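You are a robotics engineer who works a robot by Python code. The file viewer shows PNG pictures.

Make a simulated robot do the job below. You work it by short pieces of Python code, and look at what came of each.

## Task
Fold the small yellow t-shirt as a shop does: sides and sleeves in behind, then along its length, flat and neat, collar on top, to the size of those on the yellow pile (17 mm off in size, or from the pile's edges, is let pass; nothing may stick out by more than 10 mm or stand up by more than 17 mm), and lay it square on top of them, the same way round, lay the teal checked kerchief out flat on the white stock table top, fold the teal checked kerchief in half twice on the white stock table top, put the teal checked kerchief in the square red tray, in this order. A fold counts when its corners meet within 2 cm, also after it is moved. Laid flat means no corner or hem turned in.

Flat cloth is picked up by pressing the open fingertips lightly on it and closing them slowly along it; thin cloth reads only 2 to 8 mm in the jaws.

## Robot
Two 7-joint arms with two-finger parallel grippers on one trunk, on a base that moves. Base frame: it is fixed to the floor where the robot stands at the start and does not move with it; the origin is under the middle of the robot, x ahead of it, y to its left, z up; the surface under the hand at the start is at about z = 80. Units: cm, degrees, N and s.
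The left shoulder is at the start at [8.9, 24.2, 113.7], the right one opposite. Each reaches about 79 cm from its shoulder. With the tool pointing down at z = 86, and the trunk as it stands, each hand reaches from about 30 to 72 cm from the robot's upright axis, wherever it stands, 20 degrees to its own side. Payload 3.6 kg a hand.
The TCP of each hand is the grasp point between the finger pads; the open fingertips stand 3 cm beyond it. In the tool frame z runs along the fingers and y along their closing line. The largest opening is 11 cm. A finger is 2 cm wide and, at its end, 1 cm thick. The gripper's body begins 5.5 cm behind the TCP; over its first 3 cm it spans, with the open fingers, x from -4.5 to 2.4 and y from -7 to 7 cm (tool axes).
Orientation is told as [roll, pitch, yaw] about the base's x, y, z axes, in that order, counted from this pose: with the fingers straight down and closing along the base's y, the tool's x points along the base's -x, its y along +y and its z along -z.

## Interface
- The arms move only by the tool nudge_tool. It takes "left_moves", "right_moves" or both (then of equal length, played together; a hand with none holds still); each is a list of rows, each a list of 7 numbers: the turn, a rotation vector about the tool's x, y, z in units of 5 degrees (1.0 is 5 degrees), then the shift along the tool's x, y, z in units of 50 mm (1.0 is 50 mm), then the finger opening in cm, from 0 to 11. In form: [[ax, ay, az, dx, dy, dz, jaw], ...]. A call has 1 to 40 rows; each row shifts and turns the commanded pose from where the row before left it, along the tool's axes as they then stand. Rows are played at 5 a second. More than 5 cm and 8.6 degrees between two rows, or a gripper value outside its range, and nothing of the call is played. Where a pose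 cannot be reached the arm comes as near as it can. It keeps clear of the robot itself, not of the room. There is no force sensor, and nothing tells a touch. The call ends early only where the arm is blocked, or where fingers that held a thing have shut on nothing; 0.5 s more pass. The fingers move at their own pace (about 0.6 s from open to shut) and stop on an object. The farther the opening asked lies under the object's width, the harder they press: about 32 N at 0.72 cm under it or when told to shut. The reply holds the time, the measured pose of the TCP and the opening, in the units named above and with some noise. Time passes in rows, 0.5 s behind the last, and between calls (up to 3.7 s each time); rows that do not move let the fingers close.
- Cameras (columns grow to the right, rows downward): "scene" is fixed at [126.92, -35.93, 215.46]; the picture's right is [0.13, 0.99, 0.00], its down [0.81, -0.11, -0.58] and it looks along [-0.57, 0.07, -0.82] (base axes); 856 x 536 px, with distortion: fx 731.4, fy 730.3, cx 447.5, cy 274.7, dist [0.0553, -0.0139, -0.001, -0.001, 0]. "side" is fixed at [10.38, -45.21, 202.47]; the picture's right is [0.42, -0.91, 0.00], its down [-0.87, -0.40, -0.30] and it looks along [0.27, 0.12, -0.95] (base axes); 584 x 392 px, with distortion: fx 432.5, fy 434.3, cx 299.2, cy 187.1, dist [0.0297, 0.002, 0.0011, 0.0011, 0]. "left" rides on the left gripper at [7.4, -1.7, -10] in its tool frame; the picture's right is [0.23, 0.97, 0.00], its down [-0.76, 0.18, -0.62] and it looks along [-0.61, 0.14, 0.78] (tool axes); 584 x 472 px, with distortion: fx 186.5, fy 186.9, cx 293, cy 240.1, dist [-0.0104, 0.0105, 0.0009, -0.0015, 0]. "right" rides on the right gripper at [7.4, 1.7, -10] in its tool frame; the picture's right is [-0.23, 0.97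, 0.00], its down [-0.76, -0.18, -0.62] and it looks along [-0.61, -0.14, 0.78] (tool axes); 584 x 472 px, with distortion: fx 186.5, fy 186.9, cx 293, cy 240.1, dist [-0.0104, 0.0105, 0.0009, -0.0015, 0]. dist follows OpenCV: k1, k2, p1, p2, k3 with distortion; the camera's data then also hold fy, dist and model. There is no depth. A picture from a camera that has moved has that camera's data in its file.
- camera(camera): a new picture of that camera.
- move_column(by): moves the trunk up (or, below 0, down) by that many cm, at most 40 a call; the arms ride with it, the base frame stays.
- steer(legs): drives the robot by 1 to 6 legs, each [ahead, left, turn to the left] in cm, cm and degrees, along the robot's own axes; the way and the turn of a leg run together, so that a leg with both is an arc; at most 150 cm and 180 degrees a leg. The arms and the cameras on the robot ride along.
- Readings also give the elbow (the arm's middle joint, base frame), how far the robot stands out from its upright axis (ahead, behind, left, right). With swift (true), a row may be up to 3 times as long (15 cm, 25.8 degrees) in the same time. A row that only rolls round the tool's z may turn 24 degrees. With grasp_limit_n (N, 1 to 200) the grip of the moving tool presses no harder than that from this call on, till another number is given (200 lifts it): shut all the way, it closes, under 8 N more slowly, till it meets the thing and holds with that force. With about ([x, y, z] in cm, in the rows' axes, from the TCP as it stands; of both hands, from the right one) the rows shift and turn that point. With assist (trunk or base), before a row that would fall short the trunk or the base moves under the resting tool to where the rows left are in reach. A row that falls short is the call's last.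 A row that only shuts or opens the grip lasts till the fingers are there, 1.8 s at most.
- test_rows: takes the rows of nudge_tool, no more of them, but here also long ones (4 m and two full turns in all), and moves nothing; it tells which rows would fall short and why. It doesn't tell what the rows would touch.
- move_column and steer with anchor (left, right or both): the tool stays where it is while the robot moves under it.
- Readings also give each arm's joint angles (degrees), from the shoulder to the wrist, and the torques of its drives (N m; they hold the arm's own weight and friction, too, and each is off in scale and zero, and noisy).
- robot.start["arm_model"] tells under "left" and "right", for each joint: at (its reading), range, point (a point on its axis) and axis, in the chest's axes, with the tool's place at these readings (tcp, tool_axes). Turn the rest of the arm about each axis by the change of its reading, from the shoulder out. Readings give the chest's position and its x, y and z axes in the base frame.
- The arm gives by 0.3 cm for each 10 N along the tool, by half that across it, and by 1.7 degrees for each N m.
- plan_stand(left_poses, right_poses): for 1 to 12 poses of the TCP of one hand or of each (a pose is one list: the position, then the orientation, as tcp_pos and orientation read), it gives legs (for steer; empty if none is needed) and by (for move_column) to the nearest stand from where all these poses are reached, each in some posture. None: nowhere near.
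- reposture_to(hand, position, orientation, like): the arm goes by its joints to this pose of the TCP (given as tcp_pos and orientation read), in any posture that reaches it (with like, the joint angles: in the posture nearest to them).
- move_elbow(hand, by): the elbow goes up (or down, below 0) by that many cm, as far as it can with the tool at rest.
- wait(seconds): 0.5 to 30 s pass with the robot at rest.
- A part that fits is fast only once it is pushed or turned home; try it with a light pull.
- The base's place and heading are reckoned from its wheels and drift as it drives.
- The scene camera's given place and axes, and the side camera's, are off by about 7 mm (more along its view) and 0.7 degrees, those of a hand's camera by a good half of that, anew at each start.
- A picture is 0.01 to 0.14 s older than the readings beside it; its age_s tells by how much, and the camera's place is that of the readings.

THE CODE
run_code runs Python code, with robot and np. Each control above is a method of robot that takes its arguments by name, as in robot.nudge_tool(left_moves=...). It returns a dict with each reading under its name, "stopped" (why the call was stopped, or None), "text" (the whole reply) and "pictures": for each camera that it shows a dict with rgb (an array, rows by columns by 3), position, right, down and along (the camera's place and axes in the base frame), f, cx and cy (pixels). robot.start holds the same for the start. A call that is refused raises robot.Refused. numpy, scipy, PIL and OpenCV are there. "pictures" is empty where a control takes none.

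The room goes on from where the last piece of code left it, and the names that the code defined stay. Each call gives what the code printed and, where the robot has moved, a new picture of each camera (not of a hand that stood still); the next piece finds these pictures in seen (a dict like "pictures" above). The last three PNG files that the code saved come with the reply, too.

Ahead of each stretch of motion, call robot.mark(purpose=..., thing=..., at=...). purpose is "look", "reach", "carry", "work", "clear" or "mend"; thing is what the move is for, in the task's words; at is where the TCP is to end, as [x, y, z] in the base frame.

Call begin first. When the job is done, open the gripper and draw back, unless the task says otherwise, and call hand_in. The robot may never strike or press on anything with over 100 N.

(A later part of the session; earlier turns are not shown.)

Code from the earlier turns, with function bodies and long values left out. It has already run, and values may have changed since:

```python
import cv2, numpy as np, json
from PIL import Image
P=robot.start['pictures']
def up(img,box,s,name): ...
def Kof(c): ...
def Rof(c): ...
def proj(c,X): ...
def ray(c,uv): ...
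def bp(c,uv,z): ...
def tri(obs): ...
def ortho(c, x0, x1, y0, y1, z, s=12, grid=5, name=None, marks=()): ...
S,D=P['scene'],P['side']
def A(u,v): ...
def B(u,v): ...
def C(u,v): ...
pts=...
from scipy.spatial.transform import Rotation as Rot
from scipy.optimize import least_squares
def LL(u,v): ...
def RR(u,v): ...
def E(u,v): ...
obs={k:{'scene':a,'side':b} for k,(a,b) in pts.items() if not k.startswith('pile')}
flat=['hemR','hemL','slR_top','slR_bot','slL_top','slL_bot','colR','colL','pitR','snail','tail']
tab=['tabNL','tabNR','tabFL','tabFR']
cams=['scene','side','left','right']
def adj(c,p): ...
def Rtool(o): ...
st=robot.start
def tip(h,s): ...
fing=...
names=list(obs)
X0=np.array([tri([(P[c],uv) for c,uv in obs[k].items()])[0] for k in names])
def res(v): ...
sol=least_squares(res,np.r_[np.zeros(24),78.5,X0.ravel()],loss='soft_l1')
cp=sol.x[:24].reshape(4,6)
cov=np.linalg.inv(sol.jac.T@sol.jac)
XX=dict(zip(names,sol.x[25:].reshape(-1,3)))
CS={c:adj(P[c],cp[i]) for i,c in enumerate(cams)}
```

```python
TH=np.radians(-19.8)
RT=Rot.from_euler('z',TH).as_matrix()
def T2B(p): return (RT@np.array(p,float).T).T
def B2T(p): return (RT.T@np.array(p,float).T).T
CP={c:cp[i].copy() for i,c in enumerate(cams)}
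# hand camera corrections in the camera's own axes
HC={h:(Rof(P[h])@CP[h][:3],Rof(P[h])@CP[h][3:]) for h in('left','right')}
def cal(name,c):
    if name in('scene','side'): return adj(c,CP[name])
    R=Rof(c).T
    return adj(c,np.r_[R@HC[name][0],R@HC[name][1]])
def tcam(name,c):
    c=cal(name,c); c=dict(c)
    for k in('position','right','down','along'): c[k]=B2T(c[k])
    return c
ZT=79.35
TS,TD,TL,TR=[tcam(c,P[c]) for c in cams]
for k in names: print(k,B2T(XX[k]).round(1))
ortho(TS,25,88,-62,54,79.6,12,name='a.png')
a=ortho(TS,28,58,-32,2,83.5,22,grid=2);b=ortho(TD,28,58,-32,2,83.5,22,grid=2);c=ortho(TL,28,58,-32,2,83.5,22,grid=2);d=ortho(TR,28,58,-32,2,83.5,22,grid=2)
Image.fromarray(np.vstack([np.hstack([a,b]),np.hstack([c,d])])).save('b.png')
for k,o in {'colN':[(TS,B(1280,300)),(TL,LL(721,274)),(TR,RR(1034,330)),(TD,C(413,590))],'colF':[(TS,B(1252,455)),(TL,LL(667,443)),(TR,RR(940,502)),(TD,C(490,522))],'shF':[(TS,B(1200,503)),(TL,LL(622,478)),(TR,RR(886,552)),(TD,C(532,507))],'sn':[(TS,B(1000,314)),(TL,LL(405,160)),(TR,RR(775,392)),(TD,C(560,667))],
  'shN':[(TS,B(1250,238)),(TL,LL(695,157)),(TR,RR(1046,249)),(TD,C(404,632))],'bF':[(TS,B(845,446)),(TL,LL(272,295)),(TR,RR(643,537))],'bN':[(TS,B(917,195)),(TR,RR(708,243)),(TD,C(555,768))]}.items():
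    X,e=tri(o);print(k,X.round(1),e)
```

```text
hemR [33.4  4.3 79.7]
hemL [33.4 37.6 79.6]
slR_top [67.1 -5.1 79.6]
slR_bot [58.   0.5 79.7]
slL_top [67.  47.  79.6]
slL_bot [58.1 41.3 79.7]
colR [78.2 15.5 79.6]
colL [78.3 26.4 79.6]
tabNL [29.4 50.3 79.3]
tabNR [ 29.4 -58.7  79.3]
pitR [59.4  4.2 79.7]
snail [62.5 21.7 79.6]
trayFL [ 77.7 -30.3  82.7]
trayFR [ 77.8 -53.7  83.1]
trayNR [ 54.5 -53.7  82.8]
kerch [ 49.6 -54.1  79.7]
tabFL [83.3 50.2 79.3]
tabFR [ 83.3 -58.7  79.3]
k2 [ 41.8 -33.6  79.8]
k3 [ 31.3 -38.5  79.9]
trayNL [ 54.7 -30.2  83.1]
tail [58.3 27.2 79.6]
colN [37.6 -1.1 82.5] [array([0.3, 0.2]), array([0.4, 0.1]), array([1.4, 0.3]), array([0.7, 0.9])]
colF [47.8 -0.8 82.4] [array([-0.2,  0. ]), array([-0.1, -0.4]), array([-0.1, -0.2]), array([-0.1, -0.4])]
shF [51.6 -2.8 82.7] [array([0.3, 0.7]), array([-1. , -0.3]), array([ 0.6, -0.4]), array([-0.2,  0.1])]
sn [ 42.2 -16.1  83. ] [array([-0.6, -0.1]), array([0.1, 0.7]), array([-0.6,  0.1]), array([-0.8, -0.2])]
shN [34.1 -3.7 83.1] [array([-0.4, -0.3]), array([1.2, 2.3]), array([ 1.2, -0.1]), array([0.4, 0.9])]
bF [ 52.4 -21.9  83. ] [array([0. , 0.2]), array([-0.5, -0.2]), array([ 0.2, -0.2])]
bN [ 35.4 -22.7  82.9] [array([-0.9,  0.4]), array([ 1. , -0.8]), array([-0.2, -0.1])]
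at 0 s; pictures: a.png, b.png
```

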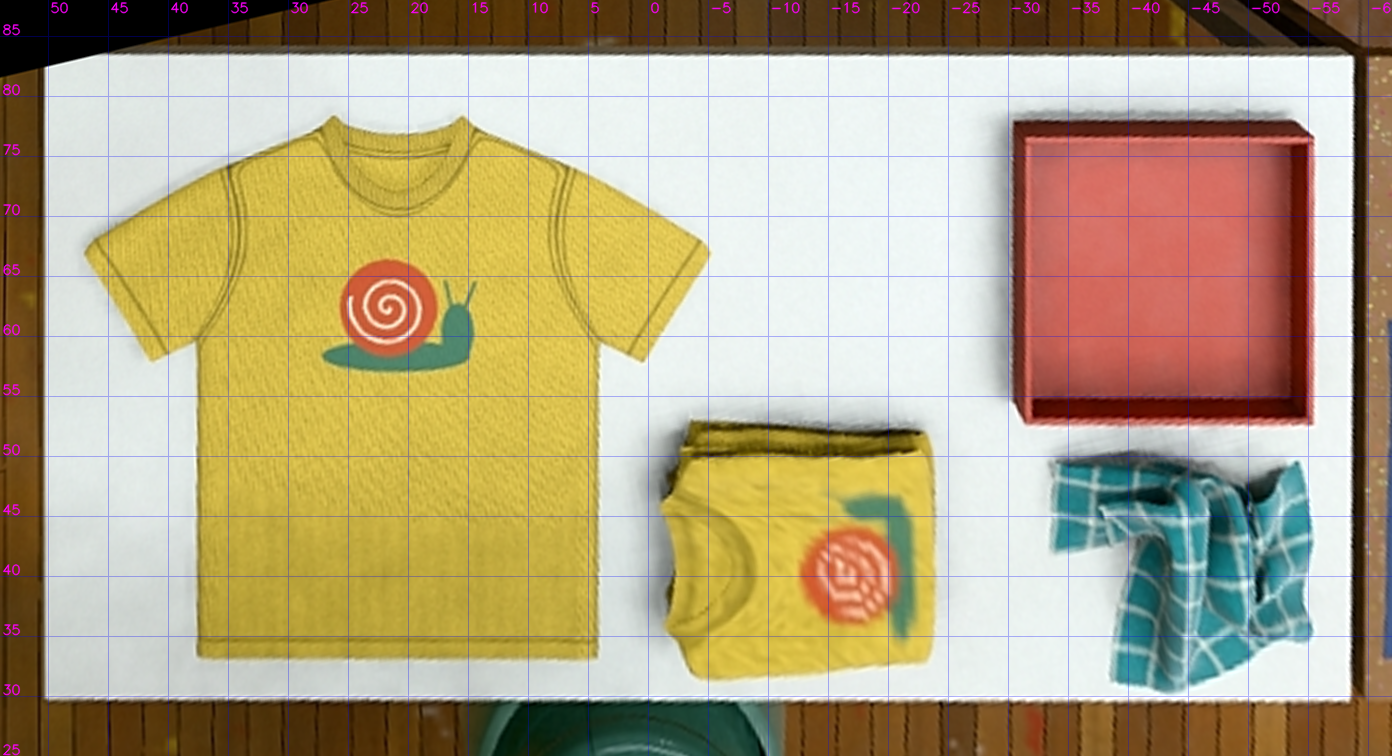

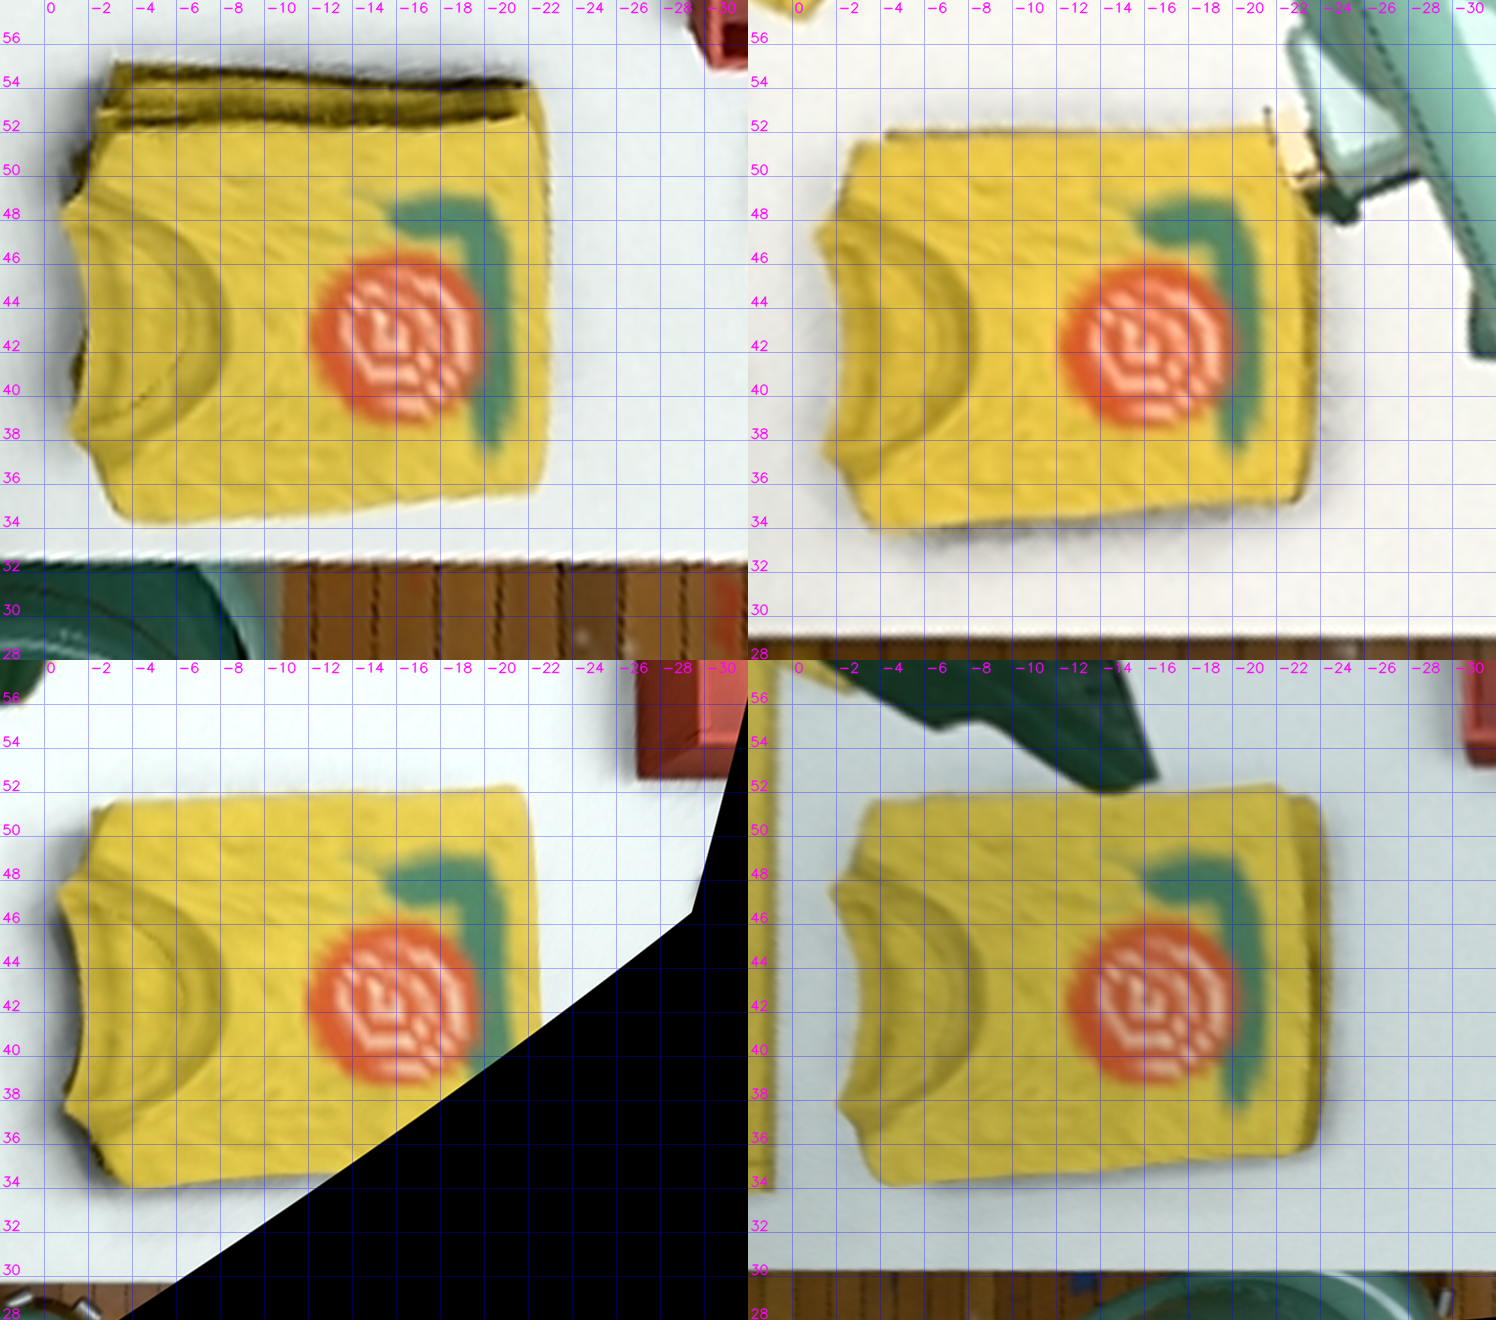

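```python
def poseB(u,v,z,yaw=0,pitch=0,roll=0):
    R=RT@Rot.from_euler('xyz',[roll,pitch,yaw],degrees=True).as_matrix()
    return list(T2B([u,v,z]).round(2))+list(Rot.from_matrix(R).as_euler('xyz',degrees=True).round(1))
def f(l): return [[float(x) for x in p] for p in l]
r=robot.plan_stand(left_poses=f([poseB(35,29.85,82.4)]),right_poses=f([poseB(74.3,29.85,82.4)]));print(r['text'])
r=robot.plan_stand(left_poses=f([poseB(35,29.85,82.4),poseB(35,25,120),poseB(70,45,118,-90),poseB(34,45,83,-90)]),right_poses=f([poseB(74.3,29.85,82.4),poseB(74,25,120),poseB(70,5,118,-90),poseB(34,5,83,-90)]));print(r['text'])
r=robot.test_rows(right_moves=[[0,0,0,-9,9,6,4]]);print(r)
r=robot.test_rows(left_moves=[[0,0,4,-1,3,5,4]]);print(r)
up(P['scene']['rgb'],(365,235,505,345),9,'a.png')
```

```text
legs: [[15.0, 7.5, 0.0], [0.0, 0.0, 30.0]]
by: 0.0
legs: None
by: None
{'stopped': None, 'text': 'right hand would fall short: row 1 (row 1: joint 1, 2 at its end (1 is at the shoulder); short by 28.8 cm and 0.0 degrees; no clear posture reaches the last pose from here; it does with the base 20.0 cm ahead and 0.0 to the left; with assist the robot looks for a place from which the rows are in reach)', 'right hand would fall short': 'row 1 (row 1: joint 1, 2 at its end (1 is at the shoulder); short by 28.8 cm and 0.0 degrees; no clear posture reaches the last pose from here; it does with the base 20.0 cm ahead and 0.0 to the left; with assist the robot looks for a place from which the rows are in reach)', 'pictures': {}}
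{'stopped': None, 'text': 'every row is in reach', 'every row is in reach': '', 'pictures': {}}
at 0 s; pictures: scene, side, a.png
```

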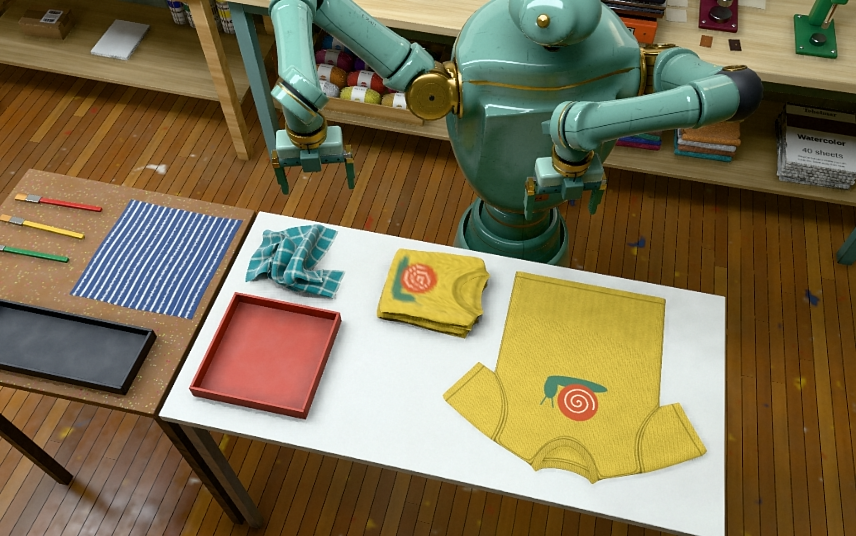

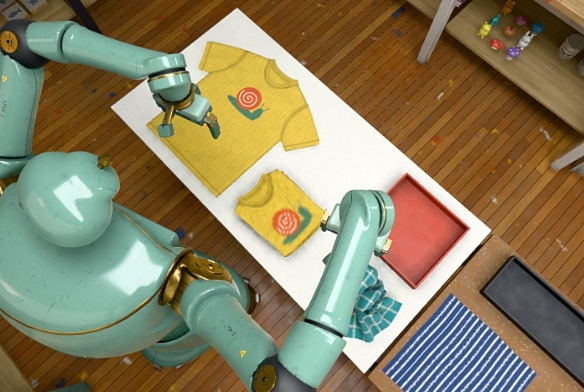

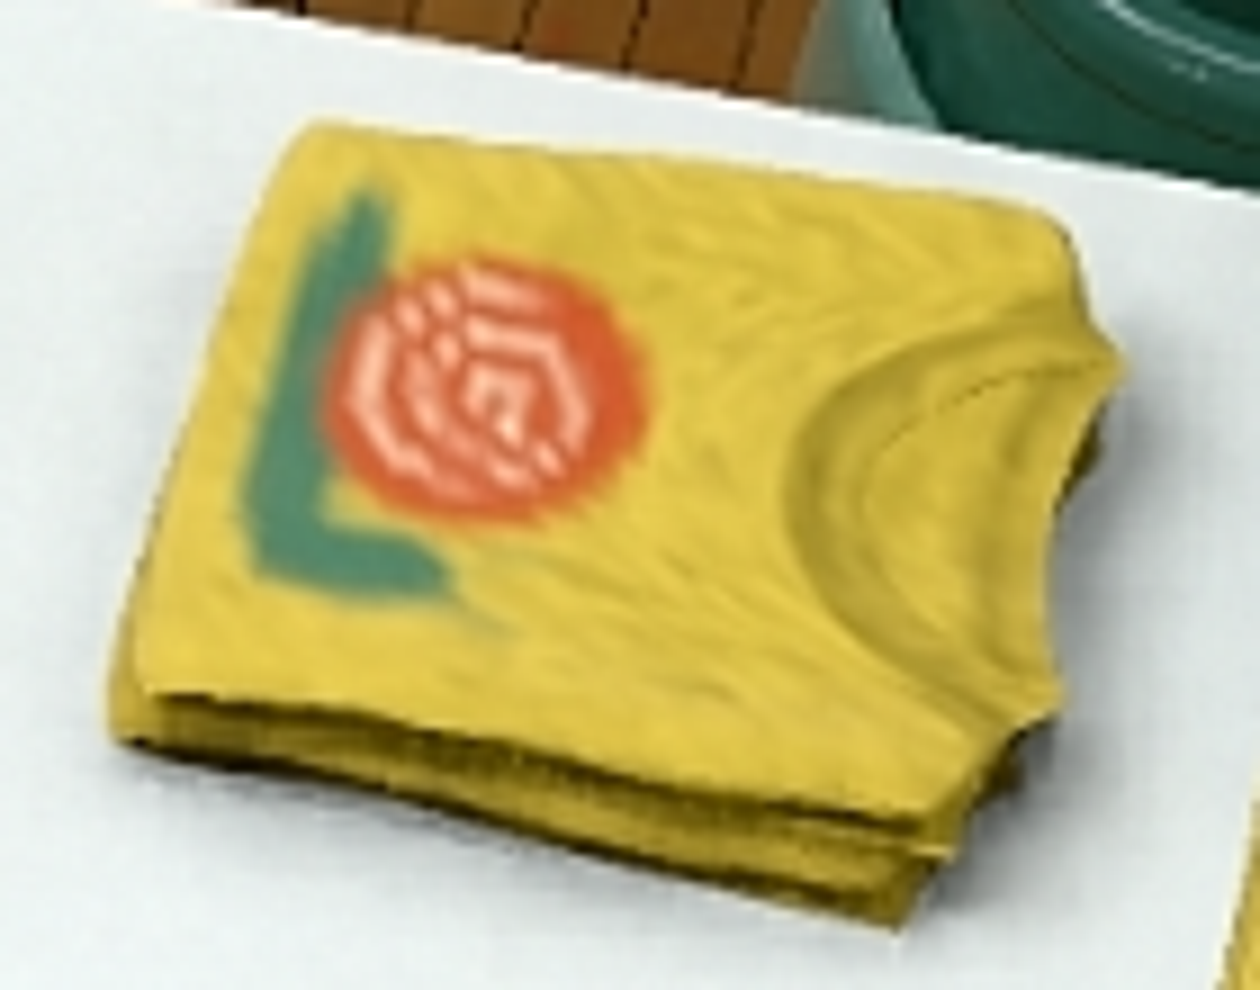

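```python
from scipy.spatial.transform import Slerp
from scipy.interpolate import PchipInterpolator, CubicSpline
D0=np.diag([-1.,1,-1])
def ori(yaw=0,fu=0,fv=0):
    # table frame; fu: fingers lean toward +u, fv: toward +v
    return (Rot.from_rotvec(np.radians([fv,-fu,0]))*Rot.from_euler('z',yaw,degrees=True)).as_matrix()@D0
last=robot.start
def meas(h,r=None):
    r=r or last
    return B2T(r[h+'_tcp_pos']),RT.T@Rtool(r[h+'_orientation'])
CMD={h:[*meas(h),11.0] for h in('left','right')}
def to_rows(start,poses):
    p,R=start[0],start[1];rows=[]
    for q,Q,j in poses:
        rv=np.degrees(Rot.from_matrix(R.T@Q).as_rotvec())/5; d=R.T@(np.array(q,float)-p)/5
        rows.append([float(x) for x in(*rv,*d,j)]); p,R=np.array(q,float),Q
    return rows
def rel(stand,p,R):
    # pose that has the same place relative to the robot now as (p,R) would have from 'stand' (u,v,heading in table frame)
    x,y,hd=last['robot x, y, heading']; c=B2T([x,y,0]); M=Rot.from_euler('z',hd+19.8-stand[2],degrees=True).as_matrix()
    return c+M@(np.array(p,float)-[stand[0],stand[1],0]),M@R
def test(stands_l,stands_r):
    kw={}
    for h,L in(('left',stands_l),('right',stands_r)):
        if L: kw[h+'_moves']=to_rows(CMD[h],[(*rel(s,p,R),4) for s,p,R in L])
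    try: return robot.test_rows(**kw)['text']
    except robot.Refused as e: return 'REF '+str(e)
S1=(2,24,40)
for S2 in [(0,25,0),(-3,25,0),(3,25,0)]:
  for yl,yr in[(0,0)]:
    L=[(S1,(35,29.85,95),ori(yl)),(S1,(35,29.85,82.4),ori(yl)),(S1,(37,24,119),ori(yl)),(S2,(68,45,118),ori(yl-90,40)),(S2,(50,45,100),ori(yl-90,35)),(S2,(33,45,83),ori(yl-90,25))]
    R_=[(S1,(74,29.85,95),ori(yr)),(S1,(73.6,29.85,82.4),ori(yr)),(S1,(73,18,119),ori(yr)),(S2,(68,6,118),ori(yr-90,40)),(S2,(50,6,100),ori(yr-90,35)),(S2,(33,6,83),ori(yr-90,25))]
    print(S2,test(L,None));print(test(None,R_))
# table leg at the far right corner
print(bp(TS,[[255,527],[262,520]],0))
```

```text
(0, 25, 0) left hand would fall short: row 3, 4, 5, 6 (row 3: joint 2 at its end (1 is at the shoulder); short by 22.1 cm and 2.0 degrees; the last pose is in reach with the trunk moved by 5.0 cm; with assist the robot looks for a place from which the rows are in reach)
right hand would fall short: row 4, 5, 6 (row 4: joint 2 at its end (1 is at the shoulder); short by 1.9 cm and 3.0 degrees; the last pose is in reach with the trunk moved by 5.0 cm; with assist the robot looks for a place from which the rows are in reach)
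(-3, 25, 0) left hand would fall short: row 3, 4, 5, 6 (row 3: joint 2 at its end (1 is at the shoulder); short by 22.1 cm and 2.0 degrees; the last pose is in reach with the trunk moved by 5.0 cm; with assist the robot looks for a place from which the rows are in reach)
right hand would fall short: row 4, 5, 6 (row 4: joint 2 at its end (1 is at the shoulder); short by 5.1 cm and 8.0 degrees; the last pose is in reach with the trunk moved by 5.0 cm; with assist the robot looks for a place from which the rows are in reach)
(3, 25, 0) left hand would fall short: row 3, 4, 5, 6 (row 3: joint 2 at its end (1 is at the shoulder); short by 22.1 cm and 2.0 degrees; the last pose is in reach with the trunk moved by 5.0 cm; with assist the robot looks for a place from which the rows are in reach)
right hand would fall short: row 5, 6 (row 5: joint 2, 7 at its end (1 is at the shoulder); short by 18.1 cm and 3.0 degrees; the last pose is in reach with the trunk moved by 5.0 cm; with assist the robot looks for a place from which the rows are in reach)
[[ 81.70058392 -56.53482292   0.        ]
 [ 79.42761916 -55.31311517   0.        ]]
at 0 s; pictures: scene, side
```

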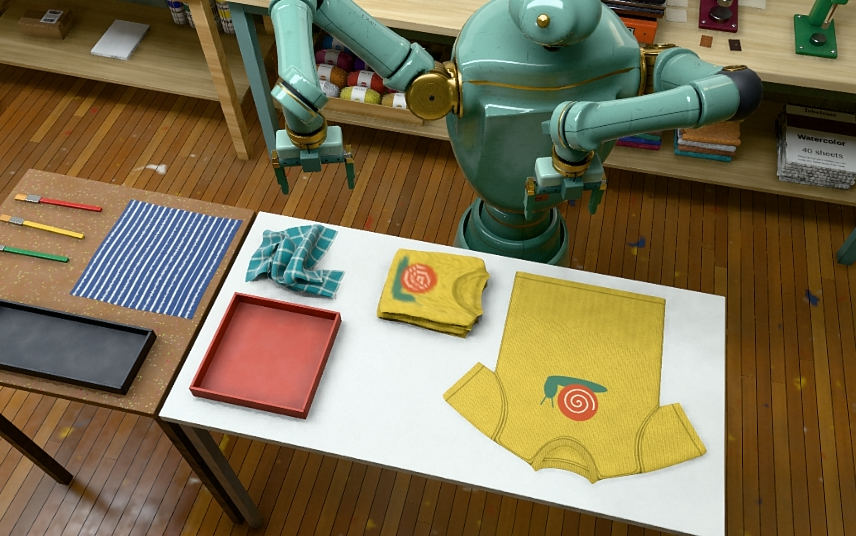

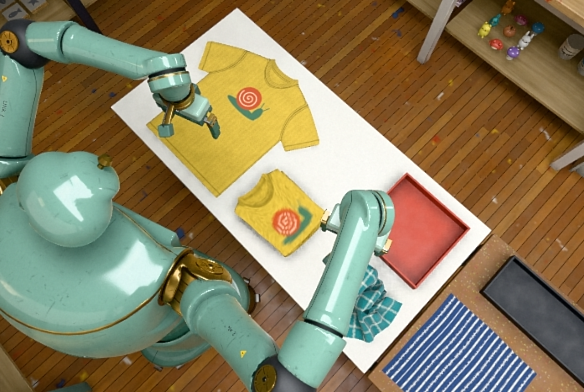

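```python
AM=robot.start['arm_model']
def rodr(a,t):
    K=np.array([[0,-a[2],a[1]],[a[2],0,-a[0]],[-a[1],a[0],0]]);return np.eye(3)+np.sin(t)*K+(1-np.cos(t))*K@K
MD={h:dict(at=np.array(AM[h]['at']),rng=np.array(AM[h]['range']),pt=np.array(AM[h]['point']),ax=np.array(AM[h]['axis'])/np.linalg.norm(AM[h]['axis'],axis=1,keepdims=True),tcp=np.array(AM[h]['tcp']),R=np.array(AM[h]['tool_axes']).T) for h in AM}
def fk(h,q):
    m=MD[h];R=np.eye(3);t=np.zeros(3);pts_=[];axs=[]
    for i in range(7):
        pts_.append(R@m['pt'][i]+t);axs.append(R@m['ax'][i])
        Ri=rodr(m['ax'][i],np.radians(q[i]-m['at'][i]))
        t=t+R@(m['pt'][i]-Ri@m['pt'][i]);R=R@Ri
    return R@m['tcp']+t,R@m['R'],np.array(pts_),np.array(axs)
def chest_of(stand,dz=0,pitch=None):
    # guess: the bow fades as the trunk rises
    if pitch is None: pitch=max(0,11.07*(1-dz/25))
    Rz=Rot.from_euler('z',stand[2],degrees=True).as_matrix()
    return np.array([stand[0],stand[1],0])+Rz@np.array([6.8*pitch/11.07,0,114.08+dz]),Rz@Rot.from_euler('y',pitch,degrees=True).as_matrix()
def chest_now(r=None):
    r=r or last
    return B2T(r['chest position']),RT.T@np.array(r['chest axes']).T
def ik(h,ch,p,R,q0,it=60,center=0.15):
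    m=MD[h];pc=ch[1].T@(np.array(p)-ch[0]);Rc=ch[1].T@R;q=np.array(q0,float)
    lo,hi=m['rng'].T
    for k in range(it):
        t,Q,pt,ax=fk(h,q)
        e=np.r_[pc-t,20*Rot.from_matrix(Rc@Q.T).as_rotvec()]
        J=np.vstack([np.cross(ax,t-pt).T,20*ax.T])
        Jp=J.T@np.linalg.inv(J@J.T+1.0*np.eye(6))
        g=(1/(q-lo+3)**2-1/(hi-q+3)**2)*300*center if k<it-8 else np.zeros(7)
        N=np.eye(7)-np.linalg.pinv(J)@J
        dq=np.degrees(Jp@e)+np.clip(N@g*20,-3,3)
        s=np.abs(dq).max()
        if s>15:dq*=15/s
        q=np.clip(q+dq,lo,hi)
    t,Q,pt,ax=fk(h,q)
    err=np.linalg.norm(np.r_[pc-t,20*Rot.from_matrix(Rc@Q.T).as_rotvec()])
    return q,err,np.minimum(q-lo,hi-q).min(),ch[0]+ch[1]@pt[3]
def chain(h,L,q0=None,pr=True):
    q=np.array(q0 if q0 is not None else last[h+'_joint angles']);out=[]
    for ch,p,R in L:
        q,e,mg,el=ik(h,ch,p,R,q);out.append((q,e,mg))
        if pr:print(h,np.round(p,0),q.round(0),'err %.1f mg %.0f'%(e,mg),'elb',el.round(0))
    return out
for dz1,dz2,dz3 in[(0,10,10),(5,5,5),(10,10,10)]:
    S1=(3,24,40);S2=(0,25,0);print(dz1,dz2,dz3)
    c1,c2,c3,c4=chest_of(S1,dz1),chest_of(S1,dz2),chest_of(S2,dz2),chest_of(S2,dz3)
    chain('left',[(c1,(35,29.85,95),ori(0)),(c1,(35,29.85,82.4),ori(0)),(c2,(42,37,105),ori(-20)),(c3,(58,43,118),ori(-75,20)),(c3,(68,45,118),ori(-90,40)),(c4,(50,45,100),ori(-90,35)),(c4,(33,45,83),ori(-90,25))])
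    chain('right',[(c1,(74,29.85,95),ori(0)),(c1,(73.6,29.85,82.4),ori(0)),(c2,(70,20,105),ori(-20)),(c3,(68,6,118),ori(-75,20)),(c3,(68,6,118),ori(-90,40)),(c4,(50,6,100),ori(-90,35)),(c4,(33,6,83),ori(-90,25))])
```

```text
0 10 10
left [35. 30. 95.] [ 107.  -19.  -93.   95. -116.  101. -138.] err 0.0 mg 4 elb [ 24.  57. 117.]
left [35. 30. 82.] [  83.  -18. -100.   90. -140.  104. -142.] err 0.0 mg 5 elb [ 23.  56. 104.]
left [ 42  37 105] [ 114.  -17. -109.   76.  -91.   85. -172.] err 2.1 mg 0 elb [ 21.  55. 132.]
left [ 58  43 118] [ 136.   27. -128.   88.  -90.   74. -172.] err 18.8 mg 0 elb [ 30.  61. 141.]
left [ 68  45 118] [ 134.   20. -140.   77.  -91.   46. -172.] err 20.0 mg 0 elb [ 31.  58. 140.]
left [ 50  45 100] [ 128.   30. -147.  122. -148.   53. -172.] err 0.2 mg 0 elb [ 31.  64. 136.]
left [33 45 83] [  97.   27. -147.  132. -164.   76. -155.] err 7.0 mg 0 elb [ 34.  62. 122.]
right [74. 30. 95.] [-54. 134.  44.  71. 141. -85.  78.] err 0.0 mg 12 elb [ 55.   9. 122.]
right [74. 30. 82.] [-64. 143.  28.  67. 146. -60.  64.] err 0.0 mg 2 elb [ 56.  14. 118.]
right [ 70  20 105] [-44. 123.  30.  85. 137. -81.  96.] err 0.0 mg 22 elb [ 51.   0. 134.]
right [ 68   6 118] [-66. 147.  78.  56. 123. -93. 137.] err 12.6 mg 0 elb [ 33. -14. 132.]
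right [ 68   6 118] [-64. 147.  73.  77.  97. -71. 163.] err 3.6 mg 0 elb [ 32. -14. 133.]
right [ 50   6 100] [-66. 136.  64. 122.  71. -82. 172.] err 14.4 mg 0 elb [ 30. -19. 130.]
right [33  6 83] [ -66.  147.   51.  136.   75. -109.  172.] err 33.8 mg 0 elb [ 33. -14. 130.]
5 5 5
left [35. 30. 95.] [  95.  -18.  -96.   93. -126.  103. -141.] err 0.0 mg 5 elb [ 23.  56. 117.]
left [35. 30. 82.] [  75.  -18. -104.   84. -142.   99. -144.] err 0.0 mg 5 elb [ 21.  55. 106.]
left [ 42  37 105] [ 122.  -16. -104.   78.  -91.   91. -172.] err 2.4 mg 0 elb [ 21.  56. 130.]
left [ 58  43 118] [ 142.   28. -125.   87.  -90.   82. -172.] err 20.4 mg 0 elb [ 29.  62. 137.]
left [ 68  45 118] [ 140.   23. -136.   78.  -91.   54. -172.] err 22.0 mg 0 elb [ 31.  59. 137.]
left [ 50  45 100] [ 142.   29. -147.  127. -139.   50. -172.] err 2.4 mg 0 elb [ 29.  63. 136.]
left [33 45 83] [ 107.   29. -147.  141. -164.   80. -157.] err 5.9 mg 0 elb [ 35.  63. 120.]
right [74. 30. 95.] [-61. 140.  36.  65. 145. -75.  70.] err 0.0 mg 5 elb [ 55.  11. 125.]
right [74. 30. 82.] [-66. 147.  23.  57. 157. -54.  54.] err 8.4 mg 0 elb [ 55.  15. 123.]
right [ 70  20 105] [-33. 121.  30.  88. 140. -90. 100.] err 0.0 mg 24 elb [ 51.  -1. 130.]
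right [ 68   6 118] [ -61.  147.   85.   56.  125. -103.  141.] err 12.2 mg 0 elb [ 34. -14. 128.]
right [ 68   6 118] [-61. 147.  82.  77. 100. -82. 163.] err 2.3 mg 0 elb [ 33. -14. 128.]
right [ 50   6 100] [-66. 132.  70. 126.  78. -85. 172.] err 11.0 mg 0 elb [ 30. -20. 124.]
right [33  6 83] [ -66.  145.   53.  142.   75. -110.  172.] err 30.4 mg 0 elb [ 34. -15. 124.]
10 10 10
left [35. 30. 95.] [  85.  -18.  -99.   89. -132.  101. -144.] err 0.0 mg 5 elb [ 21.  55. 118.]
left [35. 30. 82.] [  66.  -18. -106.   75. -144.   93. -148.] err 0.0 mg 5 elb [ 19.  53. 109.]
left [ 42  37 105] [ 114.  -17. -109.   76.  -91.   85. -172.] err 2.1 mg 0 elb [ 21.  55. 132.]
left [ 58  43 118] [ 136.   27. -128.   88.  -90.   74. -172.] err 18.8 mg 0 elb [ 30.  61. 141.]
left [ 68  45 118] [ 134.   20. -140.   77.  -91.   46. -172.] err 20.0 mg 0 elb [ 31.  58. 140.]
left [ 50  45 100] [ 128.   30. -147.  122. -148.   53. -172.] err 0.2 mg 0 elb [ 31.  64. 136.]
left [33 45 83] [  97.   27. -147.  132. -164.   76. -155.] err 7.0 mg 0 elb [ 34.  62. 122.]
right [74. 30. 95.] [-66. 147.  26.  56. 157. -66.  59.] err 2.9 mg 0 elb [ 54.  14. 129.]
right [74. 30. 82.] [-66. 147.  24.  53. 158. -51.  51.] err 19.1 mg 0 elb [ 54.  14. 129.]
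right [ 70  20 105] [-43. 123.  29.  85. 137. -80.  95.] err 0.0 mg 23 elb [ 51.   0. 134.]
right [ 68   6 118] [-66. 147.  78.  56. 123. -93. 137.] err 12.6 mg 0 elb [ 33. -14. 132.]
right [ 68   6 118] [-64. 147.  73.  77.  97. -71. 163.] err 3.6 mg 0 elb [ 32. -14. 133.]
right [ 50   6 100] [-66. 136.  64. 122.  71. -82. 172.] err 14.4 mg 0 elb [ 30. -19. 130.]
right [33  6 83] [ -66.  147.   51.  136.   75. -109.  172.] err 33.8 mg 0 elb [ 33. -14. 130.]
at 0 s; pictures: none, as the robot has not moved
```

```python
rng_=np.random.default_rng(0)
def sols(h,ch,p,R,n=30):
    lo,hi=MD[h]['rng'].T;out=[]
    for i in range(n):
        q,e,mg,el=ik(h,ch,p,R,lo+(hi-lo)*(.1+.8*rng_.random(7)),it=70)
        if e<.2 and not any(np.abs(q-o[0]).max()<25 for o in out): out.append((q,mg,el))
    return sorted(out,key=lambda o:-o[1])
S1=(3,24,40);S2=(0,25,0)
c1,c2,c3,c4=chest_of(S1,0),chest_of(S1,8),chest_of(S2,8),chest_of(S2,8)
for h in('left','right'):
  for y0 in(0,180):
    if h=='left': L=[(c1,(35,29.85,82.4),ori(y0)),(c1,(35,29.85,95),ori(y0)),(c2,(42,37,105),ori(y0-20)),(c3,(50,40,112),ori(y0-65,10)),(c3,(58,43,118),ori(y0-75,20)),(c3,(68,45,118),ori(y0-90,40)),(c4,(50,45,100),ori(y0-90,35)),(c4,(33,45,83),ori(y0-90,25))]
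    else: L=[(c1,(73.6,29.85,82.4),ori(y0)),(c1,(74,29.85,95),ori(y0)),(c2,(70,20,105),ori(y0-20)),(c3,(64,8,112),ori(y0-65,10)),(c3,(66,6,118),ori(y0-75,25)),(c3,(68,6,118),ori(y0-90,40)),(c4,(50,6,100),ori(y0-90,35)),(c4,(33,6,83),ori(y0-90,25))]
    for q,mg,el in sols(h,*L[0],n=25):
        o=chain(h,L,q,pr=False)
        print(h,y0,q.round(0),el.round(0),'err',[round(x[1],1) for x in o],'mg',[int(x[2]) for x in o],o[-1][0].round(0))
```

```text
left 0 [  69.  -17.  -90.   90.  102. -123.  107.] [21. 55. 98.] err [np.float64(0.0), np.float64(0.0), np.float64(0.0), np.float64(0.0), np.float64(0.0), np.float64(0.0), np.float64(0.0), np.float64(0.0)] mg [5, 4, 8, 35, 43, 52, 20, 9] [ 42.  54. -84. 134.  45. -98.  24.]
left 0 [  83.  -18. -100.   90. -140.  104. -142.] [ 23.  56. 104.] err [np.float64(0.0), np.float64(0.0), np.float64(2.2), np.float64(11.9), np.float64(19.4), np.float64(20.8), np.float64(1.0), np.float64(6.7)] mg [4, 4, 0, 0, 0, 0, 0, 0] [ 101.   28. -147.  136. -164.   78. -156.]
left 180 [  82.  -18.  -99.   90. -142.  106.   37.] [ 23.  56. 104.] err [np.float64(0.0), np.float64(0.0), np.float64(0.0), np.float64(0.0), np.float64(0.0), np.float64(0.0), np.float64(0.0), np.float64(6.7)] mg [4, 4, 8, 41, 46, 37, 12, 0] [ 101.   28. -147.  136. -164.   78.   24.]
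left 180 [ 49. -19. -76.  90. 152. 152. -13.] [16. 50. 92.] err [np.float64(0.0), np.float64(2.1), np.float64(0.0), np.float64(5.1), np.float64(0.0), np.float64(0.0), np.float64(0.0), np.float64(0.0)] mg [3, 0, 0, 0, 0, 24, 20, 9] [ -11.   15.  -18.  134.  144.  108. -101.]
right 0 [ 83.  50. -83.  67. 111. -95.  85.] [ 56.   8. 107.] err [np.float64(0.0), np.float64(0.0), np.float64(0.0), np.float64(0.0), np.float64(0.0), np.float64(0.0), np.float64(0.0), np.float64(0.0)] mg [55, 41, 36, 31, 24, 7, 18, 9] [ -12.    7.  -16.  134.   29. -108.  141.]
right 0 [  58.   38.  -31.   67.   92. -124.   91.] [53. 10. 98.] err [np.float64(0.0), np.float64(0.0), np.float64(0.0), np.float64(0.0), np.float64(0.0), np.float64(0.0), np.float64(0.0), np.float64(0.0)] mg [43, 33, 36, 30, 23, 8, 18, 9] [ -12.    7.  -16.  134.   29. -108.  141.]
right 0 [  97.   49. -108.   67. -108.   82. -147.] [ 56.   9. 111.] err [np.float64(0.0), np.float64(0.0), np.float64(0.0), np.float64(0.0), np.float64(0.0), np.float64(0.0), np.float64(0.0), np.float64(6.2)] mg [24, 18, 35, 42, 44, 35, 12, 0] [ 101.   25. -147.  135. -164.   78.   26.]
right 0 [ 60.   1.  35.  67. 101. 138. 133.] [46. 26. 95.] err [np.float64(0.0), np.float64(0.0), np.float64(0.0), np.float64(0.0), np.float64(5.5), np.float64(14.1), np.float64(11.5), np.float64(18.9)] mg [22, 12, 12, 2, 0, 0, 0, 0] [ -8. -23.  12. 135. 123. 103. 172.]
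right 0 [  57.    5.   26.   67.   40. -142.   68.] [46. 23. 94.] err [np.float64(0.0), np.float64(0.0), np.float64(0.0), np.float64(0.0), np.float64(0.0), np.float64(0.0), np.float64(0.0), np.float64(0.0)] mg [22, 13, 12, 4, 13, 22, 17, 9] [ -12.    7.  -16.  134.   29. -108.  141.]
right 0 [  63.   -3.   43.   67.   13. -133.   50.] [45. 28. 96.] err [np.float64(0.0), np.float64(0.0), np.float64(0.0), np.float64(0.0), np.float64(0.0), np.float64(0.0), np.float64(0.0), np.float64(0.0)] mg [20, 13, 12, 4, 13, 22, 17, 9] [ -12.    7.  -16.  134.   29. -108.  141.]
right 0 [  82.   50.  -81.   67. -128.   96. -152.] [ 56.   8. 107.] err [np.float64(0.0), np.float64(0.0), np.float64(0.0), np.float64(0.0), np.float64(0.0), np.float64(0.0), np.float64(0.0), np.float64(6.3)] mg [22, 17, 35, 43, 43, 35, 12, 0] [ 101.   25. -147.  135. -164.   78.   26.]
right 0 [104.  -9. 122.  67. -86. -74.   8.] [ 48.  33. 114.] err [np.float64(0.0), np.float64(0.0), np.float64(0.0), np.float64(1.4), np.float64(1.6), np.float64(5.7), np.float64(22.2), np.float64(26.2)] mg [13, 11, 13, 0, 0, 0, 0, 0] [111. -23. 147. 144.  22. -73. -29.]
right 0 [101. -10. 116.  67.  57.  78. 144.] [ 47.  33. 112.] err [np.float64(0.0), np.float64(0.0), np.float64(0.0), np.float64(0.0), np.float64(5.5), np.float64(14.1), np.float64(11.5), np.float64(18.9)] mg [12, 10, 11, 2, 0, 0, 0, 0] [ -8. -23.  12. 135. 123. 103. 172.]
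right 0 [  79.  -13.   76.   67.  -33. -108.   23.] [ 45.  33. 103.] err [np.float64(0.0), np.float64(0.0), np.float64(0.0), np.float64(0.0), np.float64(0.0), np.float64(0.0), np.float64(0.0), np.float64(0.0)] mg [11, 11, 11, 4, 13, 22, 17, 9] [ -12.    7.  -16.  134.   29. -108.  141.]
right 0 [-64. 143.  28.  67. 146. -60.  64.] [ 56.  14. 118.] err [np.float64(0.0), np.float64(0.0), np.float64(0.0), np.float64(11.0), np.float64(6.5), np.float64(2.8), np.float64(12.8), np.float64(32.4)] mg [2, 12, 25, 0, 0, 0, 0, 0] [ -66.  147.   52.  138.   76. -110.  172.]
right 180 [ 78.  49. -74.  67. 108. -99. -94.] [ 55.   8. 106.] err [np.float64(0.0), np.float64(0.0), np.float64(0.0), np.float64(0.0), np.float64(0.0), np.float64(0.0), np.float64(0.0), np.float64(0.0)] mg [57, 42, 36, 42, 47, 51, 20, 9] [ 46.  52. -88. 134.  46. -99.  27.]
right 180 [  94.   50. -103.   67.  118.  -85.  -98.] [ 56.   8. 110.] err [np.float64(0.0), np.float64(0.0), np.float64(0.0), np.float64(0.0), np.float64(0.0), np.float64(0.0), np.float64(0.0), np.float64(0.0)] mg [51, 40, 36, 42, 48, 52, 20, 9] [ 47.  52. -89. 134.  46. -99.  28.]
right 180 [  59.   39.  -32.   67.   93. -123.  -89.] [53. 10. 99.] err [np.float64(0.0), np.float64(0.0), np.float64(0.0), np.float64(0.0), np.float64(0.0), np.float64(0.0), np.float64(0.0), np.float64(0.0)] mg [44, 33, 36, 41, 47, 51, 20, 9] [ 44.  52. -86. 134.  46. -99.  26.]
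right 180 [  79.   49.  -75.   67. -133.   99.   26.] [ 55.   8. 106.] err [np.float64(0.0), np.float64(0.0), np.float64(0.0), np.float64(0.0), np.float64(0.0), np.float64(0.0), np.float64(0.0), np.float64(9.7)] mg [37, 39, 38, 42, 40, 32, 9, 0] [  86.   43. -131.  136. -164.   87.  172.]
right 180 [ 61.  -0.  37.  67.  99. 137. -47.] [46. 26. 95.] err [np.float64(0.0), np.float64(0.0), np.float64(0.0), np.float64(0.0), np.float64(0.0), np.float64(0.0), np.float64(0.0), np.float64(0.0)] mg [22, 12, 11, 4, 12, 20, 20, 9] [-11.  11. -18. 134. 141. 109.  76.]
right 180 [  55.    9.   20.   67.   50. -144. -106.] [47. 21. 94.] err [np.float64(0.0), np.float64(0.0), np.float64(0.0), np.float64(0.0), np.float64(0.0), np.float64(0.0), np.float64(0.0), np.float64(0.0)] mg [19, 14, 12, 4, 12, 31, 20, 9] [   9.   41.  -46.  134.   42. -107.    2.]
right 180 [104.  -9. 123.  67.  52.  73. -33.] [ 48.  33. 114.] err [np.float64(0.0), np.float64(0.0), np.float64(0.0), np.float64(1.3), np.float64(1.6), np.float64(5.8), np.float64(21.8), np.float64(26.1)] mg [13, 12, 14, 0, 0, 0, 0, 0] [110. -23. 147. 144. 162.  73. -69.]
right 180 [-63. 143.  27.  67. -65.  59.  32.] [ 56.  14. 118.] err [np.float64(0.0), np.float64(0.0), np.float64(0.0), np.float64(11.1), np.float64(6.6), np.float64(2.9), np.float64(0.0), np.float64(12.3)] mg [2, 11, 23, 0, 0, 0, 3, 0] [ -66.  143.   39.  138. -164.   85.  172.]
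right 180 [ -64.  143.   28.   67.  146.  -60. -116.] [ 56.  14. 118.] err [np.float64(0.0), np.float64(0.0), np.float64(0.0), np.float64(11.0), np.float64(6.5), np.float64(2.8), np.float64(0.0), np.float64(11.6)] mg [2, 12, 24, 0, 0, 0, 6, 0] [-66. 147.  27. 137.  40. -79.  72.]
at 0 s; pictures: none, as the robot has not moved
```

```python
def upd(r):
    global last
    last=r
    if r.get('stopped'): print('STOPPED',r['stopped'])
    return r
def show(r=None):
    r=r or last
    for h in('left','right'):
        p,R=meas(h,r)
        print(h,'tcp',p.round(2),'tip',(p+3*R[:,2]).round(2),'d',(p-CMD[h][0]).round(2),'dR',np.degrees(Rot.from_matrix(R@CMD[h][1].T).as_rotvec()).round(1),'w',r[h+'_grip_width'],'q',r[h+'_joint angles'],'tq',r[h+'_joint torques'])
    x,y,hd=r['robot x, y, heading'];print('stand',B2T([x,y,0])[:2].round(1),round(hd+19.8,1),'chest',B2T(r['chest position']).round(1),'t',r['clock'])
def sync(hs=('left','right')):
    for h in hs: CMD[h][:2]=meas(h)
def mark(purpose,thing,p): robot.mark(purpose=purpose,thing=thing,at=[float(x) for x in T2B(p).round(1)])
def leg_to(stand):
    x,y,hd=last['robot x, y, heading'];d=T2B([stand[0],stand[1],0])-[x,y,0];th=stand[2]-19.8-hd
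    d=Rot.from_euler('z',-(hd+th/2),degrees=True).apply(d)/np.sinc(np.radians(th)/2/np.pi)
    return [float(round(d[0],1)),float(round(d[1],1)),float(round(th,1))]
def eulB(R): return [float(x) for x in Rot.from_matrix(RT@R@D0).as_euler('xyz',degrees=True)]
S1=(3,25,30)
c1=chest_of(S1)
qL=chain('left',[(c1,(35,29.85,97),ori(0)),(c1,(35,29.85,82.4),ori(0))],[69,-17,-90,90,102,-123,107])[0][0]
qR=chain('right',[(c1,(73.6,29.85,97),ori(180)),(c1,(73.6,29.85,82.4),ori(180))],[78,49,-74,67,108,-99,-94])[0][0]
mark('reach','small yellow t-shirt',(35,29.85,97))
print(leg_to(S1))
upd(robot.steer(legs=[leg_to(S1)]));sync();show();print(last['text'])
```

```text
left [35. 30. 97.] [ 104.  -10.  -88.  103.  129. -111.  119.] err 0.0 mg 13 elb [ 29.  58. 115.]
left [35. 30. 82.] [  79.   -9.  -96.   98.  104. -111.  114.] err 0.0 mg 14 elb [ 27.  58. 102.]
right [74. 30. 97.] [  96.   34.  -73.   58.  121. -123.  -85.] err 0.0 mg 41 elb [ 54.   9. 112.]
right [74. 30. 82.] [  79.   30.  -67.   51.  101. -105.  -99.] err 0.0 mg 49 elb [ 52.  10. 104.]
[13.1, 21.5, 10.3]
left tcp [ 39.6   42.31 112.44] tip [ 39.57  42.32 109.44] d [0. 0. 0.] dR [0. 0. 0.] w 10.99 q [133.4, 7.1, -94.0, 92.2, -92.6, 108.8, -131.3] tq [13.05, 3.88, 7.32, -3.36, 0.09, -0.05, -0.1]
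right tcp [ 53.51  -0.39 114.63] tip [ 53.5   -0.38 111.63] d [0. 0. 0.] dR [0. 0. 0.] w 10.99 q [34.9, 135.0, -18.9, 112.9, 163.8, -102.3, 35.2] tq [3.35, 8.29, 5.2, -5.2, 0.05, -0.1, 0.06]
stand [ 2.5 24.7] 30.0 chest [  8.5  28.1 114.1] t 2.4
clock: 2.4
left_tcp_pos: [51.59, 26.4, 112.44]
left_orientation: [0.3, 0.4, 10.1]
left_grip_width: 10.99
left_joint angles: [133.4, 7.1, -94.0, 92.2, -92.6, 108.8, -131.3]
left_joint torques: [13.05, 3.88, 7.32, -3.36, 0.09, -0.05, -0.1]
left_elbow: [41.11, 53.3, 130.31]
right_tcp_pos: [50.22, -18.49, 114.63]
right_orientation: [0.2, 0.2, 10.5]
right_grip_width: 10.99
right_joint angles: [34.9, 135.0, -18.9, 112.9, 163.8, -102.3, 35.2]
right_joint torques: [3.35, 8.29, 5.2, -5.2, 0.05, -0.1, 0.06]
right_elbow: [21.7, -23.39, 134.39]
trunk travel left (down, up): [-25.4, 50.9]
robot x, y, heading: [10.72, 22.4, 10.2]
stands out: [47.0, 31.0, 31.0, 54.0]
chest position: [17.55, 23.54, 114.1]
chest axes: [[0.9659, 0.1735, -0.1923], [-0.1768, 0.9842, -0.0001], [0.1893, 0.0341, 0.9813]]
at 2 s; pictures: scene, right, left, side
```

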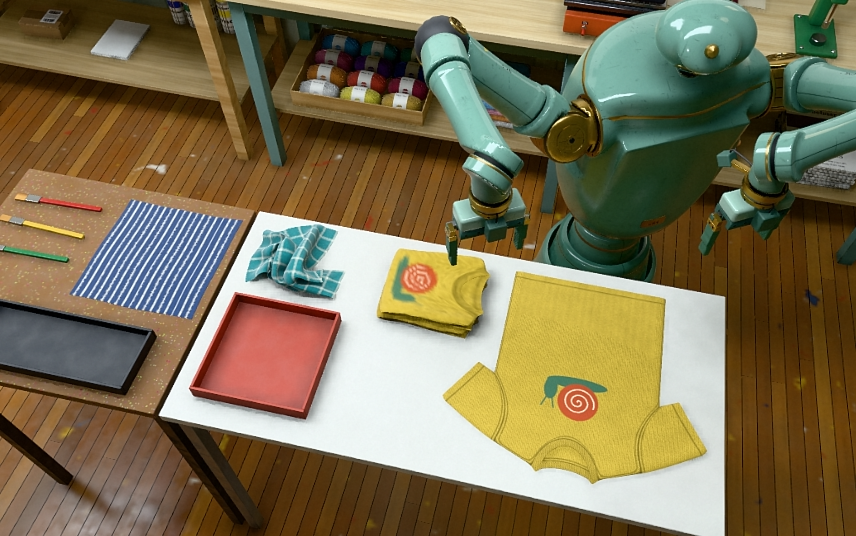

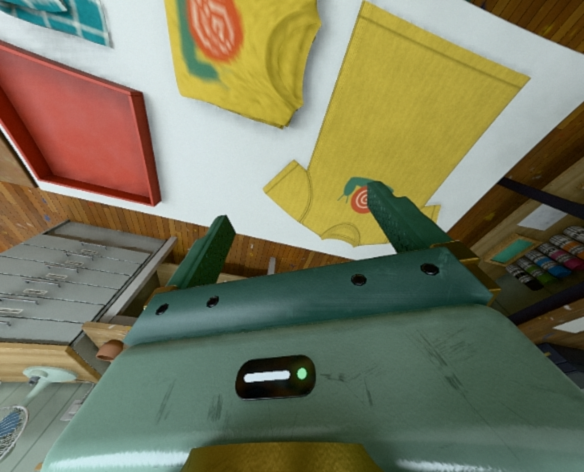

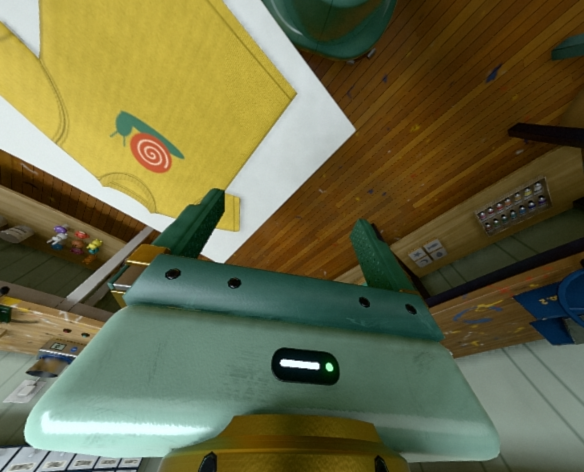

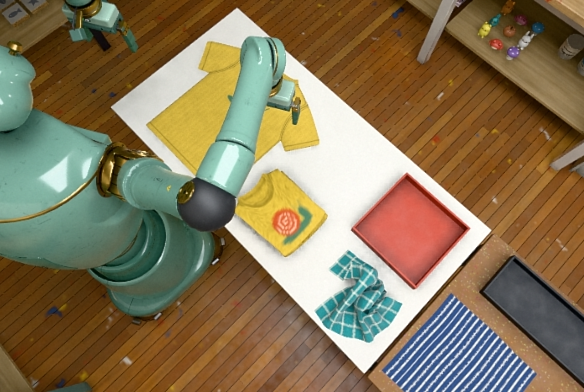

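```python
H1={k:seen[k] for k in seen}; R1=last
def repost(h,p,R,q):
    r=upd(robot.reposture_to(hand=h,position=[float(x) for x in T2B(p)],orientation=eulB(R),like=[float(x) for x in q]))
    CMD[h][0]=np.array(p,float);CMD[h][1]=R
    return r
mark('reach','small yellow t-shirt',(73.6,29.85,97))
try:
    repost('right',(73.6,29.85,97),ori(180),qR)
except robot.Refused as e: print('R',e)
mark('reach','small yellow t-shirt',(35,29.85,97))
try:
    repost('left',(35,29.85,97),ori(0),qL)
except robot.Refused as e: print('L',e)
show()
```

```text
left tcp [34.97 29.78 96.97] tip [34.97 29.78 93.97] d [-0.03 -0.07 -0.03] dR [ 0.1  0.  -0. ] w 10.99 q [107.1, -9.8, -89.7, 102.8, 129.5, -106.9, 116.5] tq [11.21, 1.98, 7.9, -1.08, 0.09, -0.01, -0.09]
right tcp [73.54 29.81 97.05] tip [73.54 29.81 94.05] d [-0.06 -0.04  0.05] dR [-0.1 -0.1  0.1] w 10.99 q [95.2, 32.8, -71.1, 56.4, 120.5, -124.7, -84.8] tq [17.25, -0.4, 5.53, 0.53, -0.09, -0.02, 0.0]
stand [ 2.5 24.7] 30.0 chest [  8.6  28.  114. ] t 11.4
at 11 s; pictures: scene, right, left, side
```

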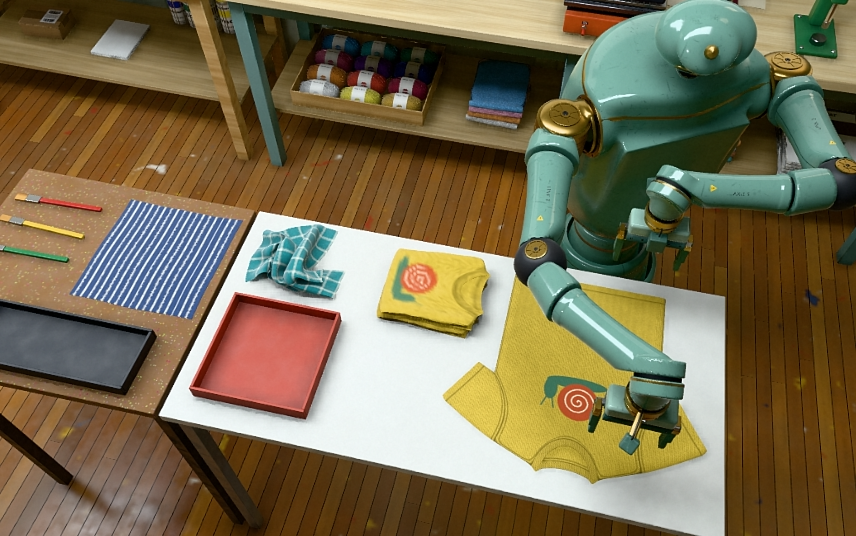

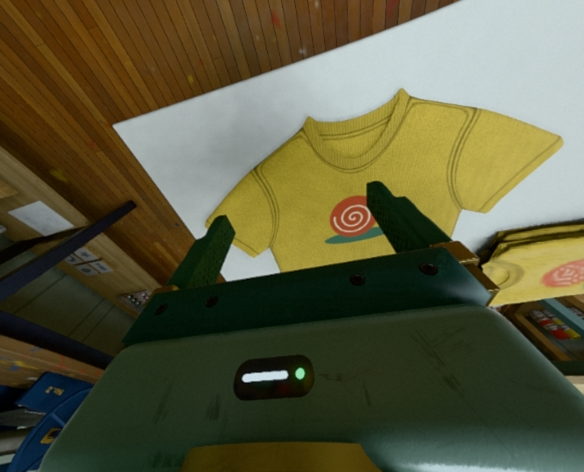

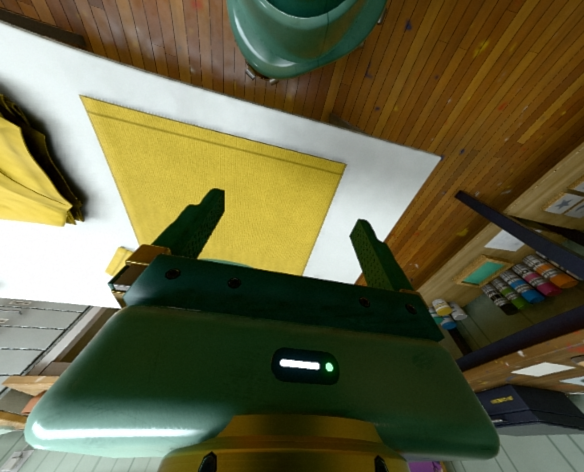

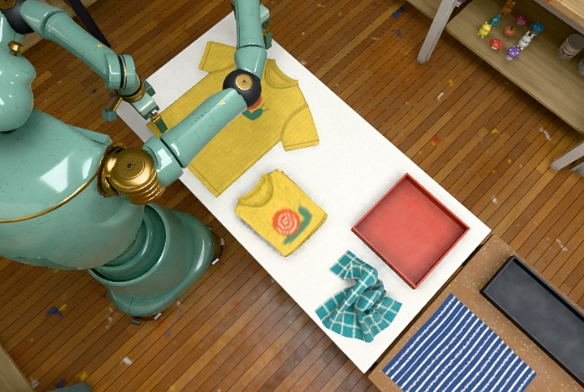

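```python
H2={k:seen[k] for k in seen}; R2=last
def overlay(c,Xs,box,s,name=None):
    im=np.array(Image.fromarray(c['rgb']).crop(box).resize((int((box[2]-box[0])*s),int((box[3]-box[1])*s)),Image.BICUBIC))
    for uv in proj(c,Xs):
        if abs(uv).max()<2000: cv2.drawMarker(im,(int((uv[0]-box[0]+.5)*s),int((uv[1]-box[1]+.5)*s)),(255,0,255),cv2.MARKER_CROSS,9,1)
    if name: Image.fromarray(im).save(name)
    return im
XT={k:B2T(v) for k,v in XX.items()}
def tips(h,r,w=None):
    p,R=meas(h,r); w=w or r[h+'_grip_width']
    return [p+R@[x,s*(w/2+t),3] for s in(-1,1) for x in(-1,1) for t in (0,1)]
overlay(tcam('right',H2['right']),list(XT.values())+tips('right',R2),(100,70,584,290),3,'a.png')
overlay(tcam('left',H2['left']),list(XT.values())+tips('left',R2),(60,70,460,290),3.5,'b.png')
overlay(TS,tips('left',R2)+tips('right',R2),(560,190,740,470),4,'c.png');
```

```text
at 11 s; pictures: a.png, b.png, c.png
```

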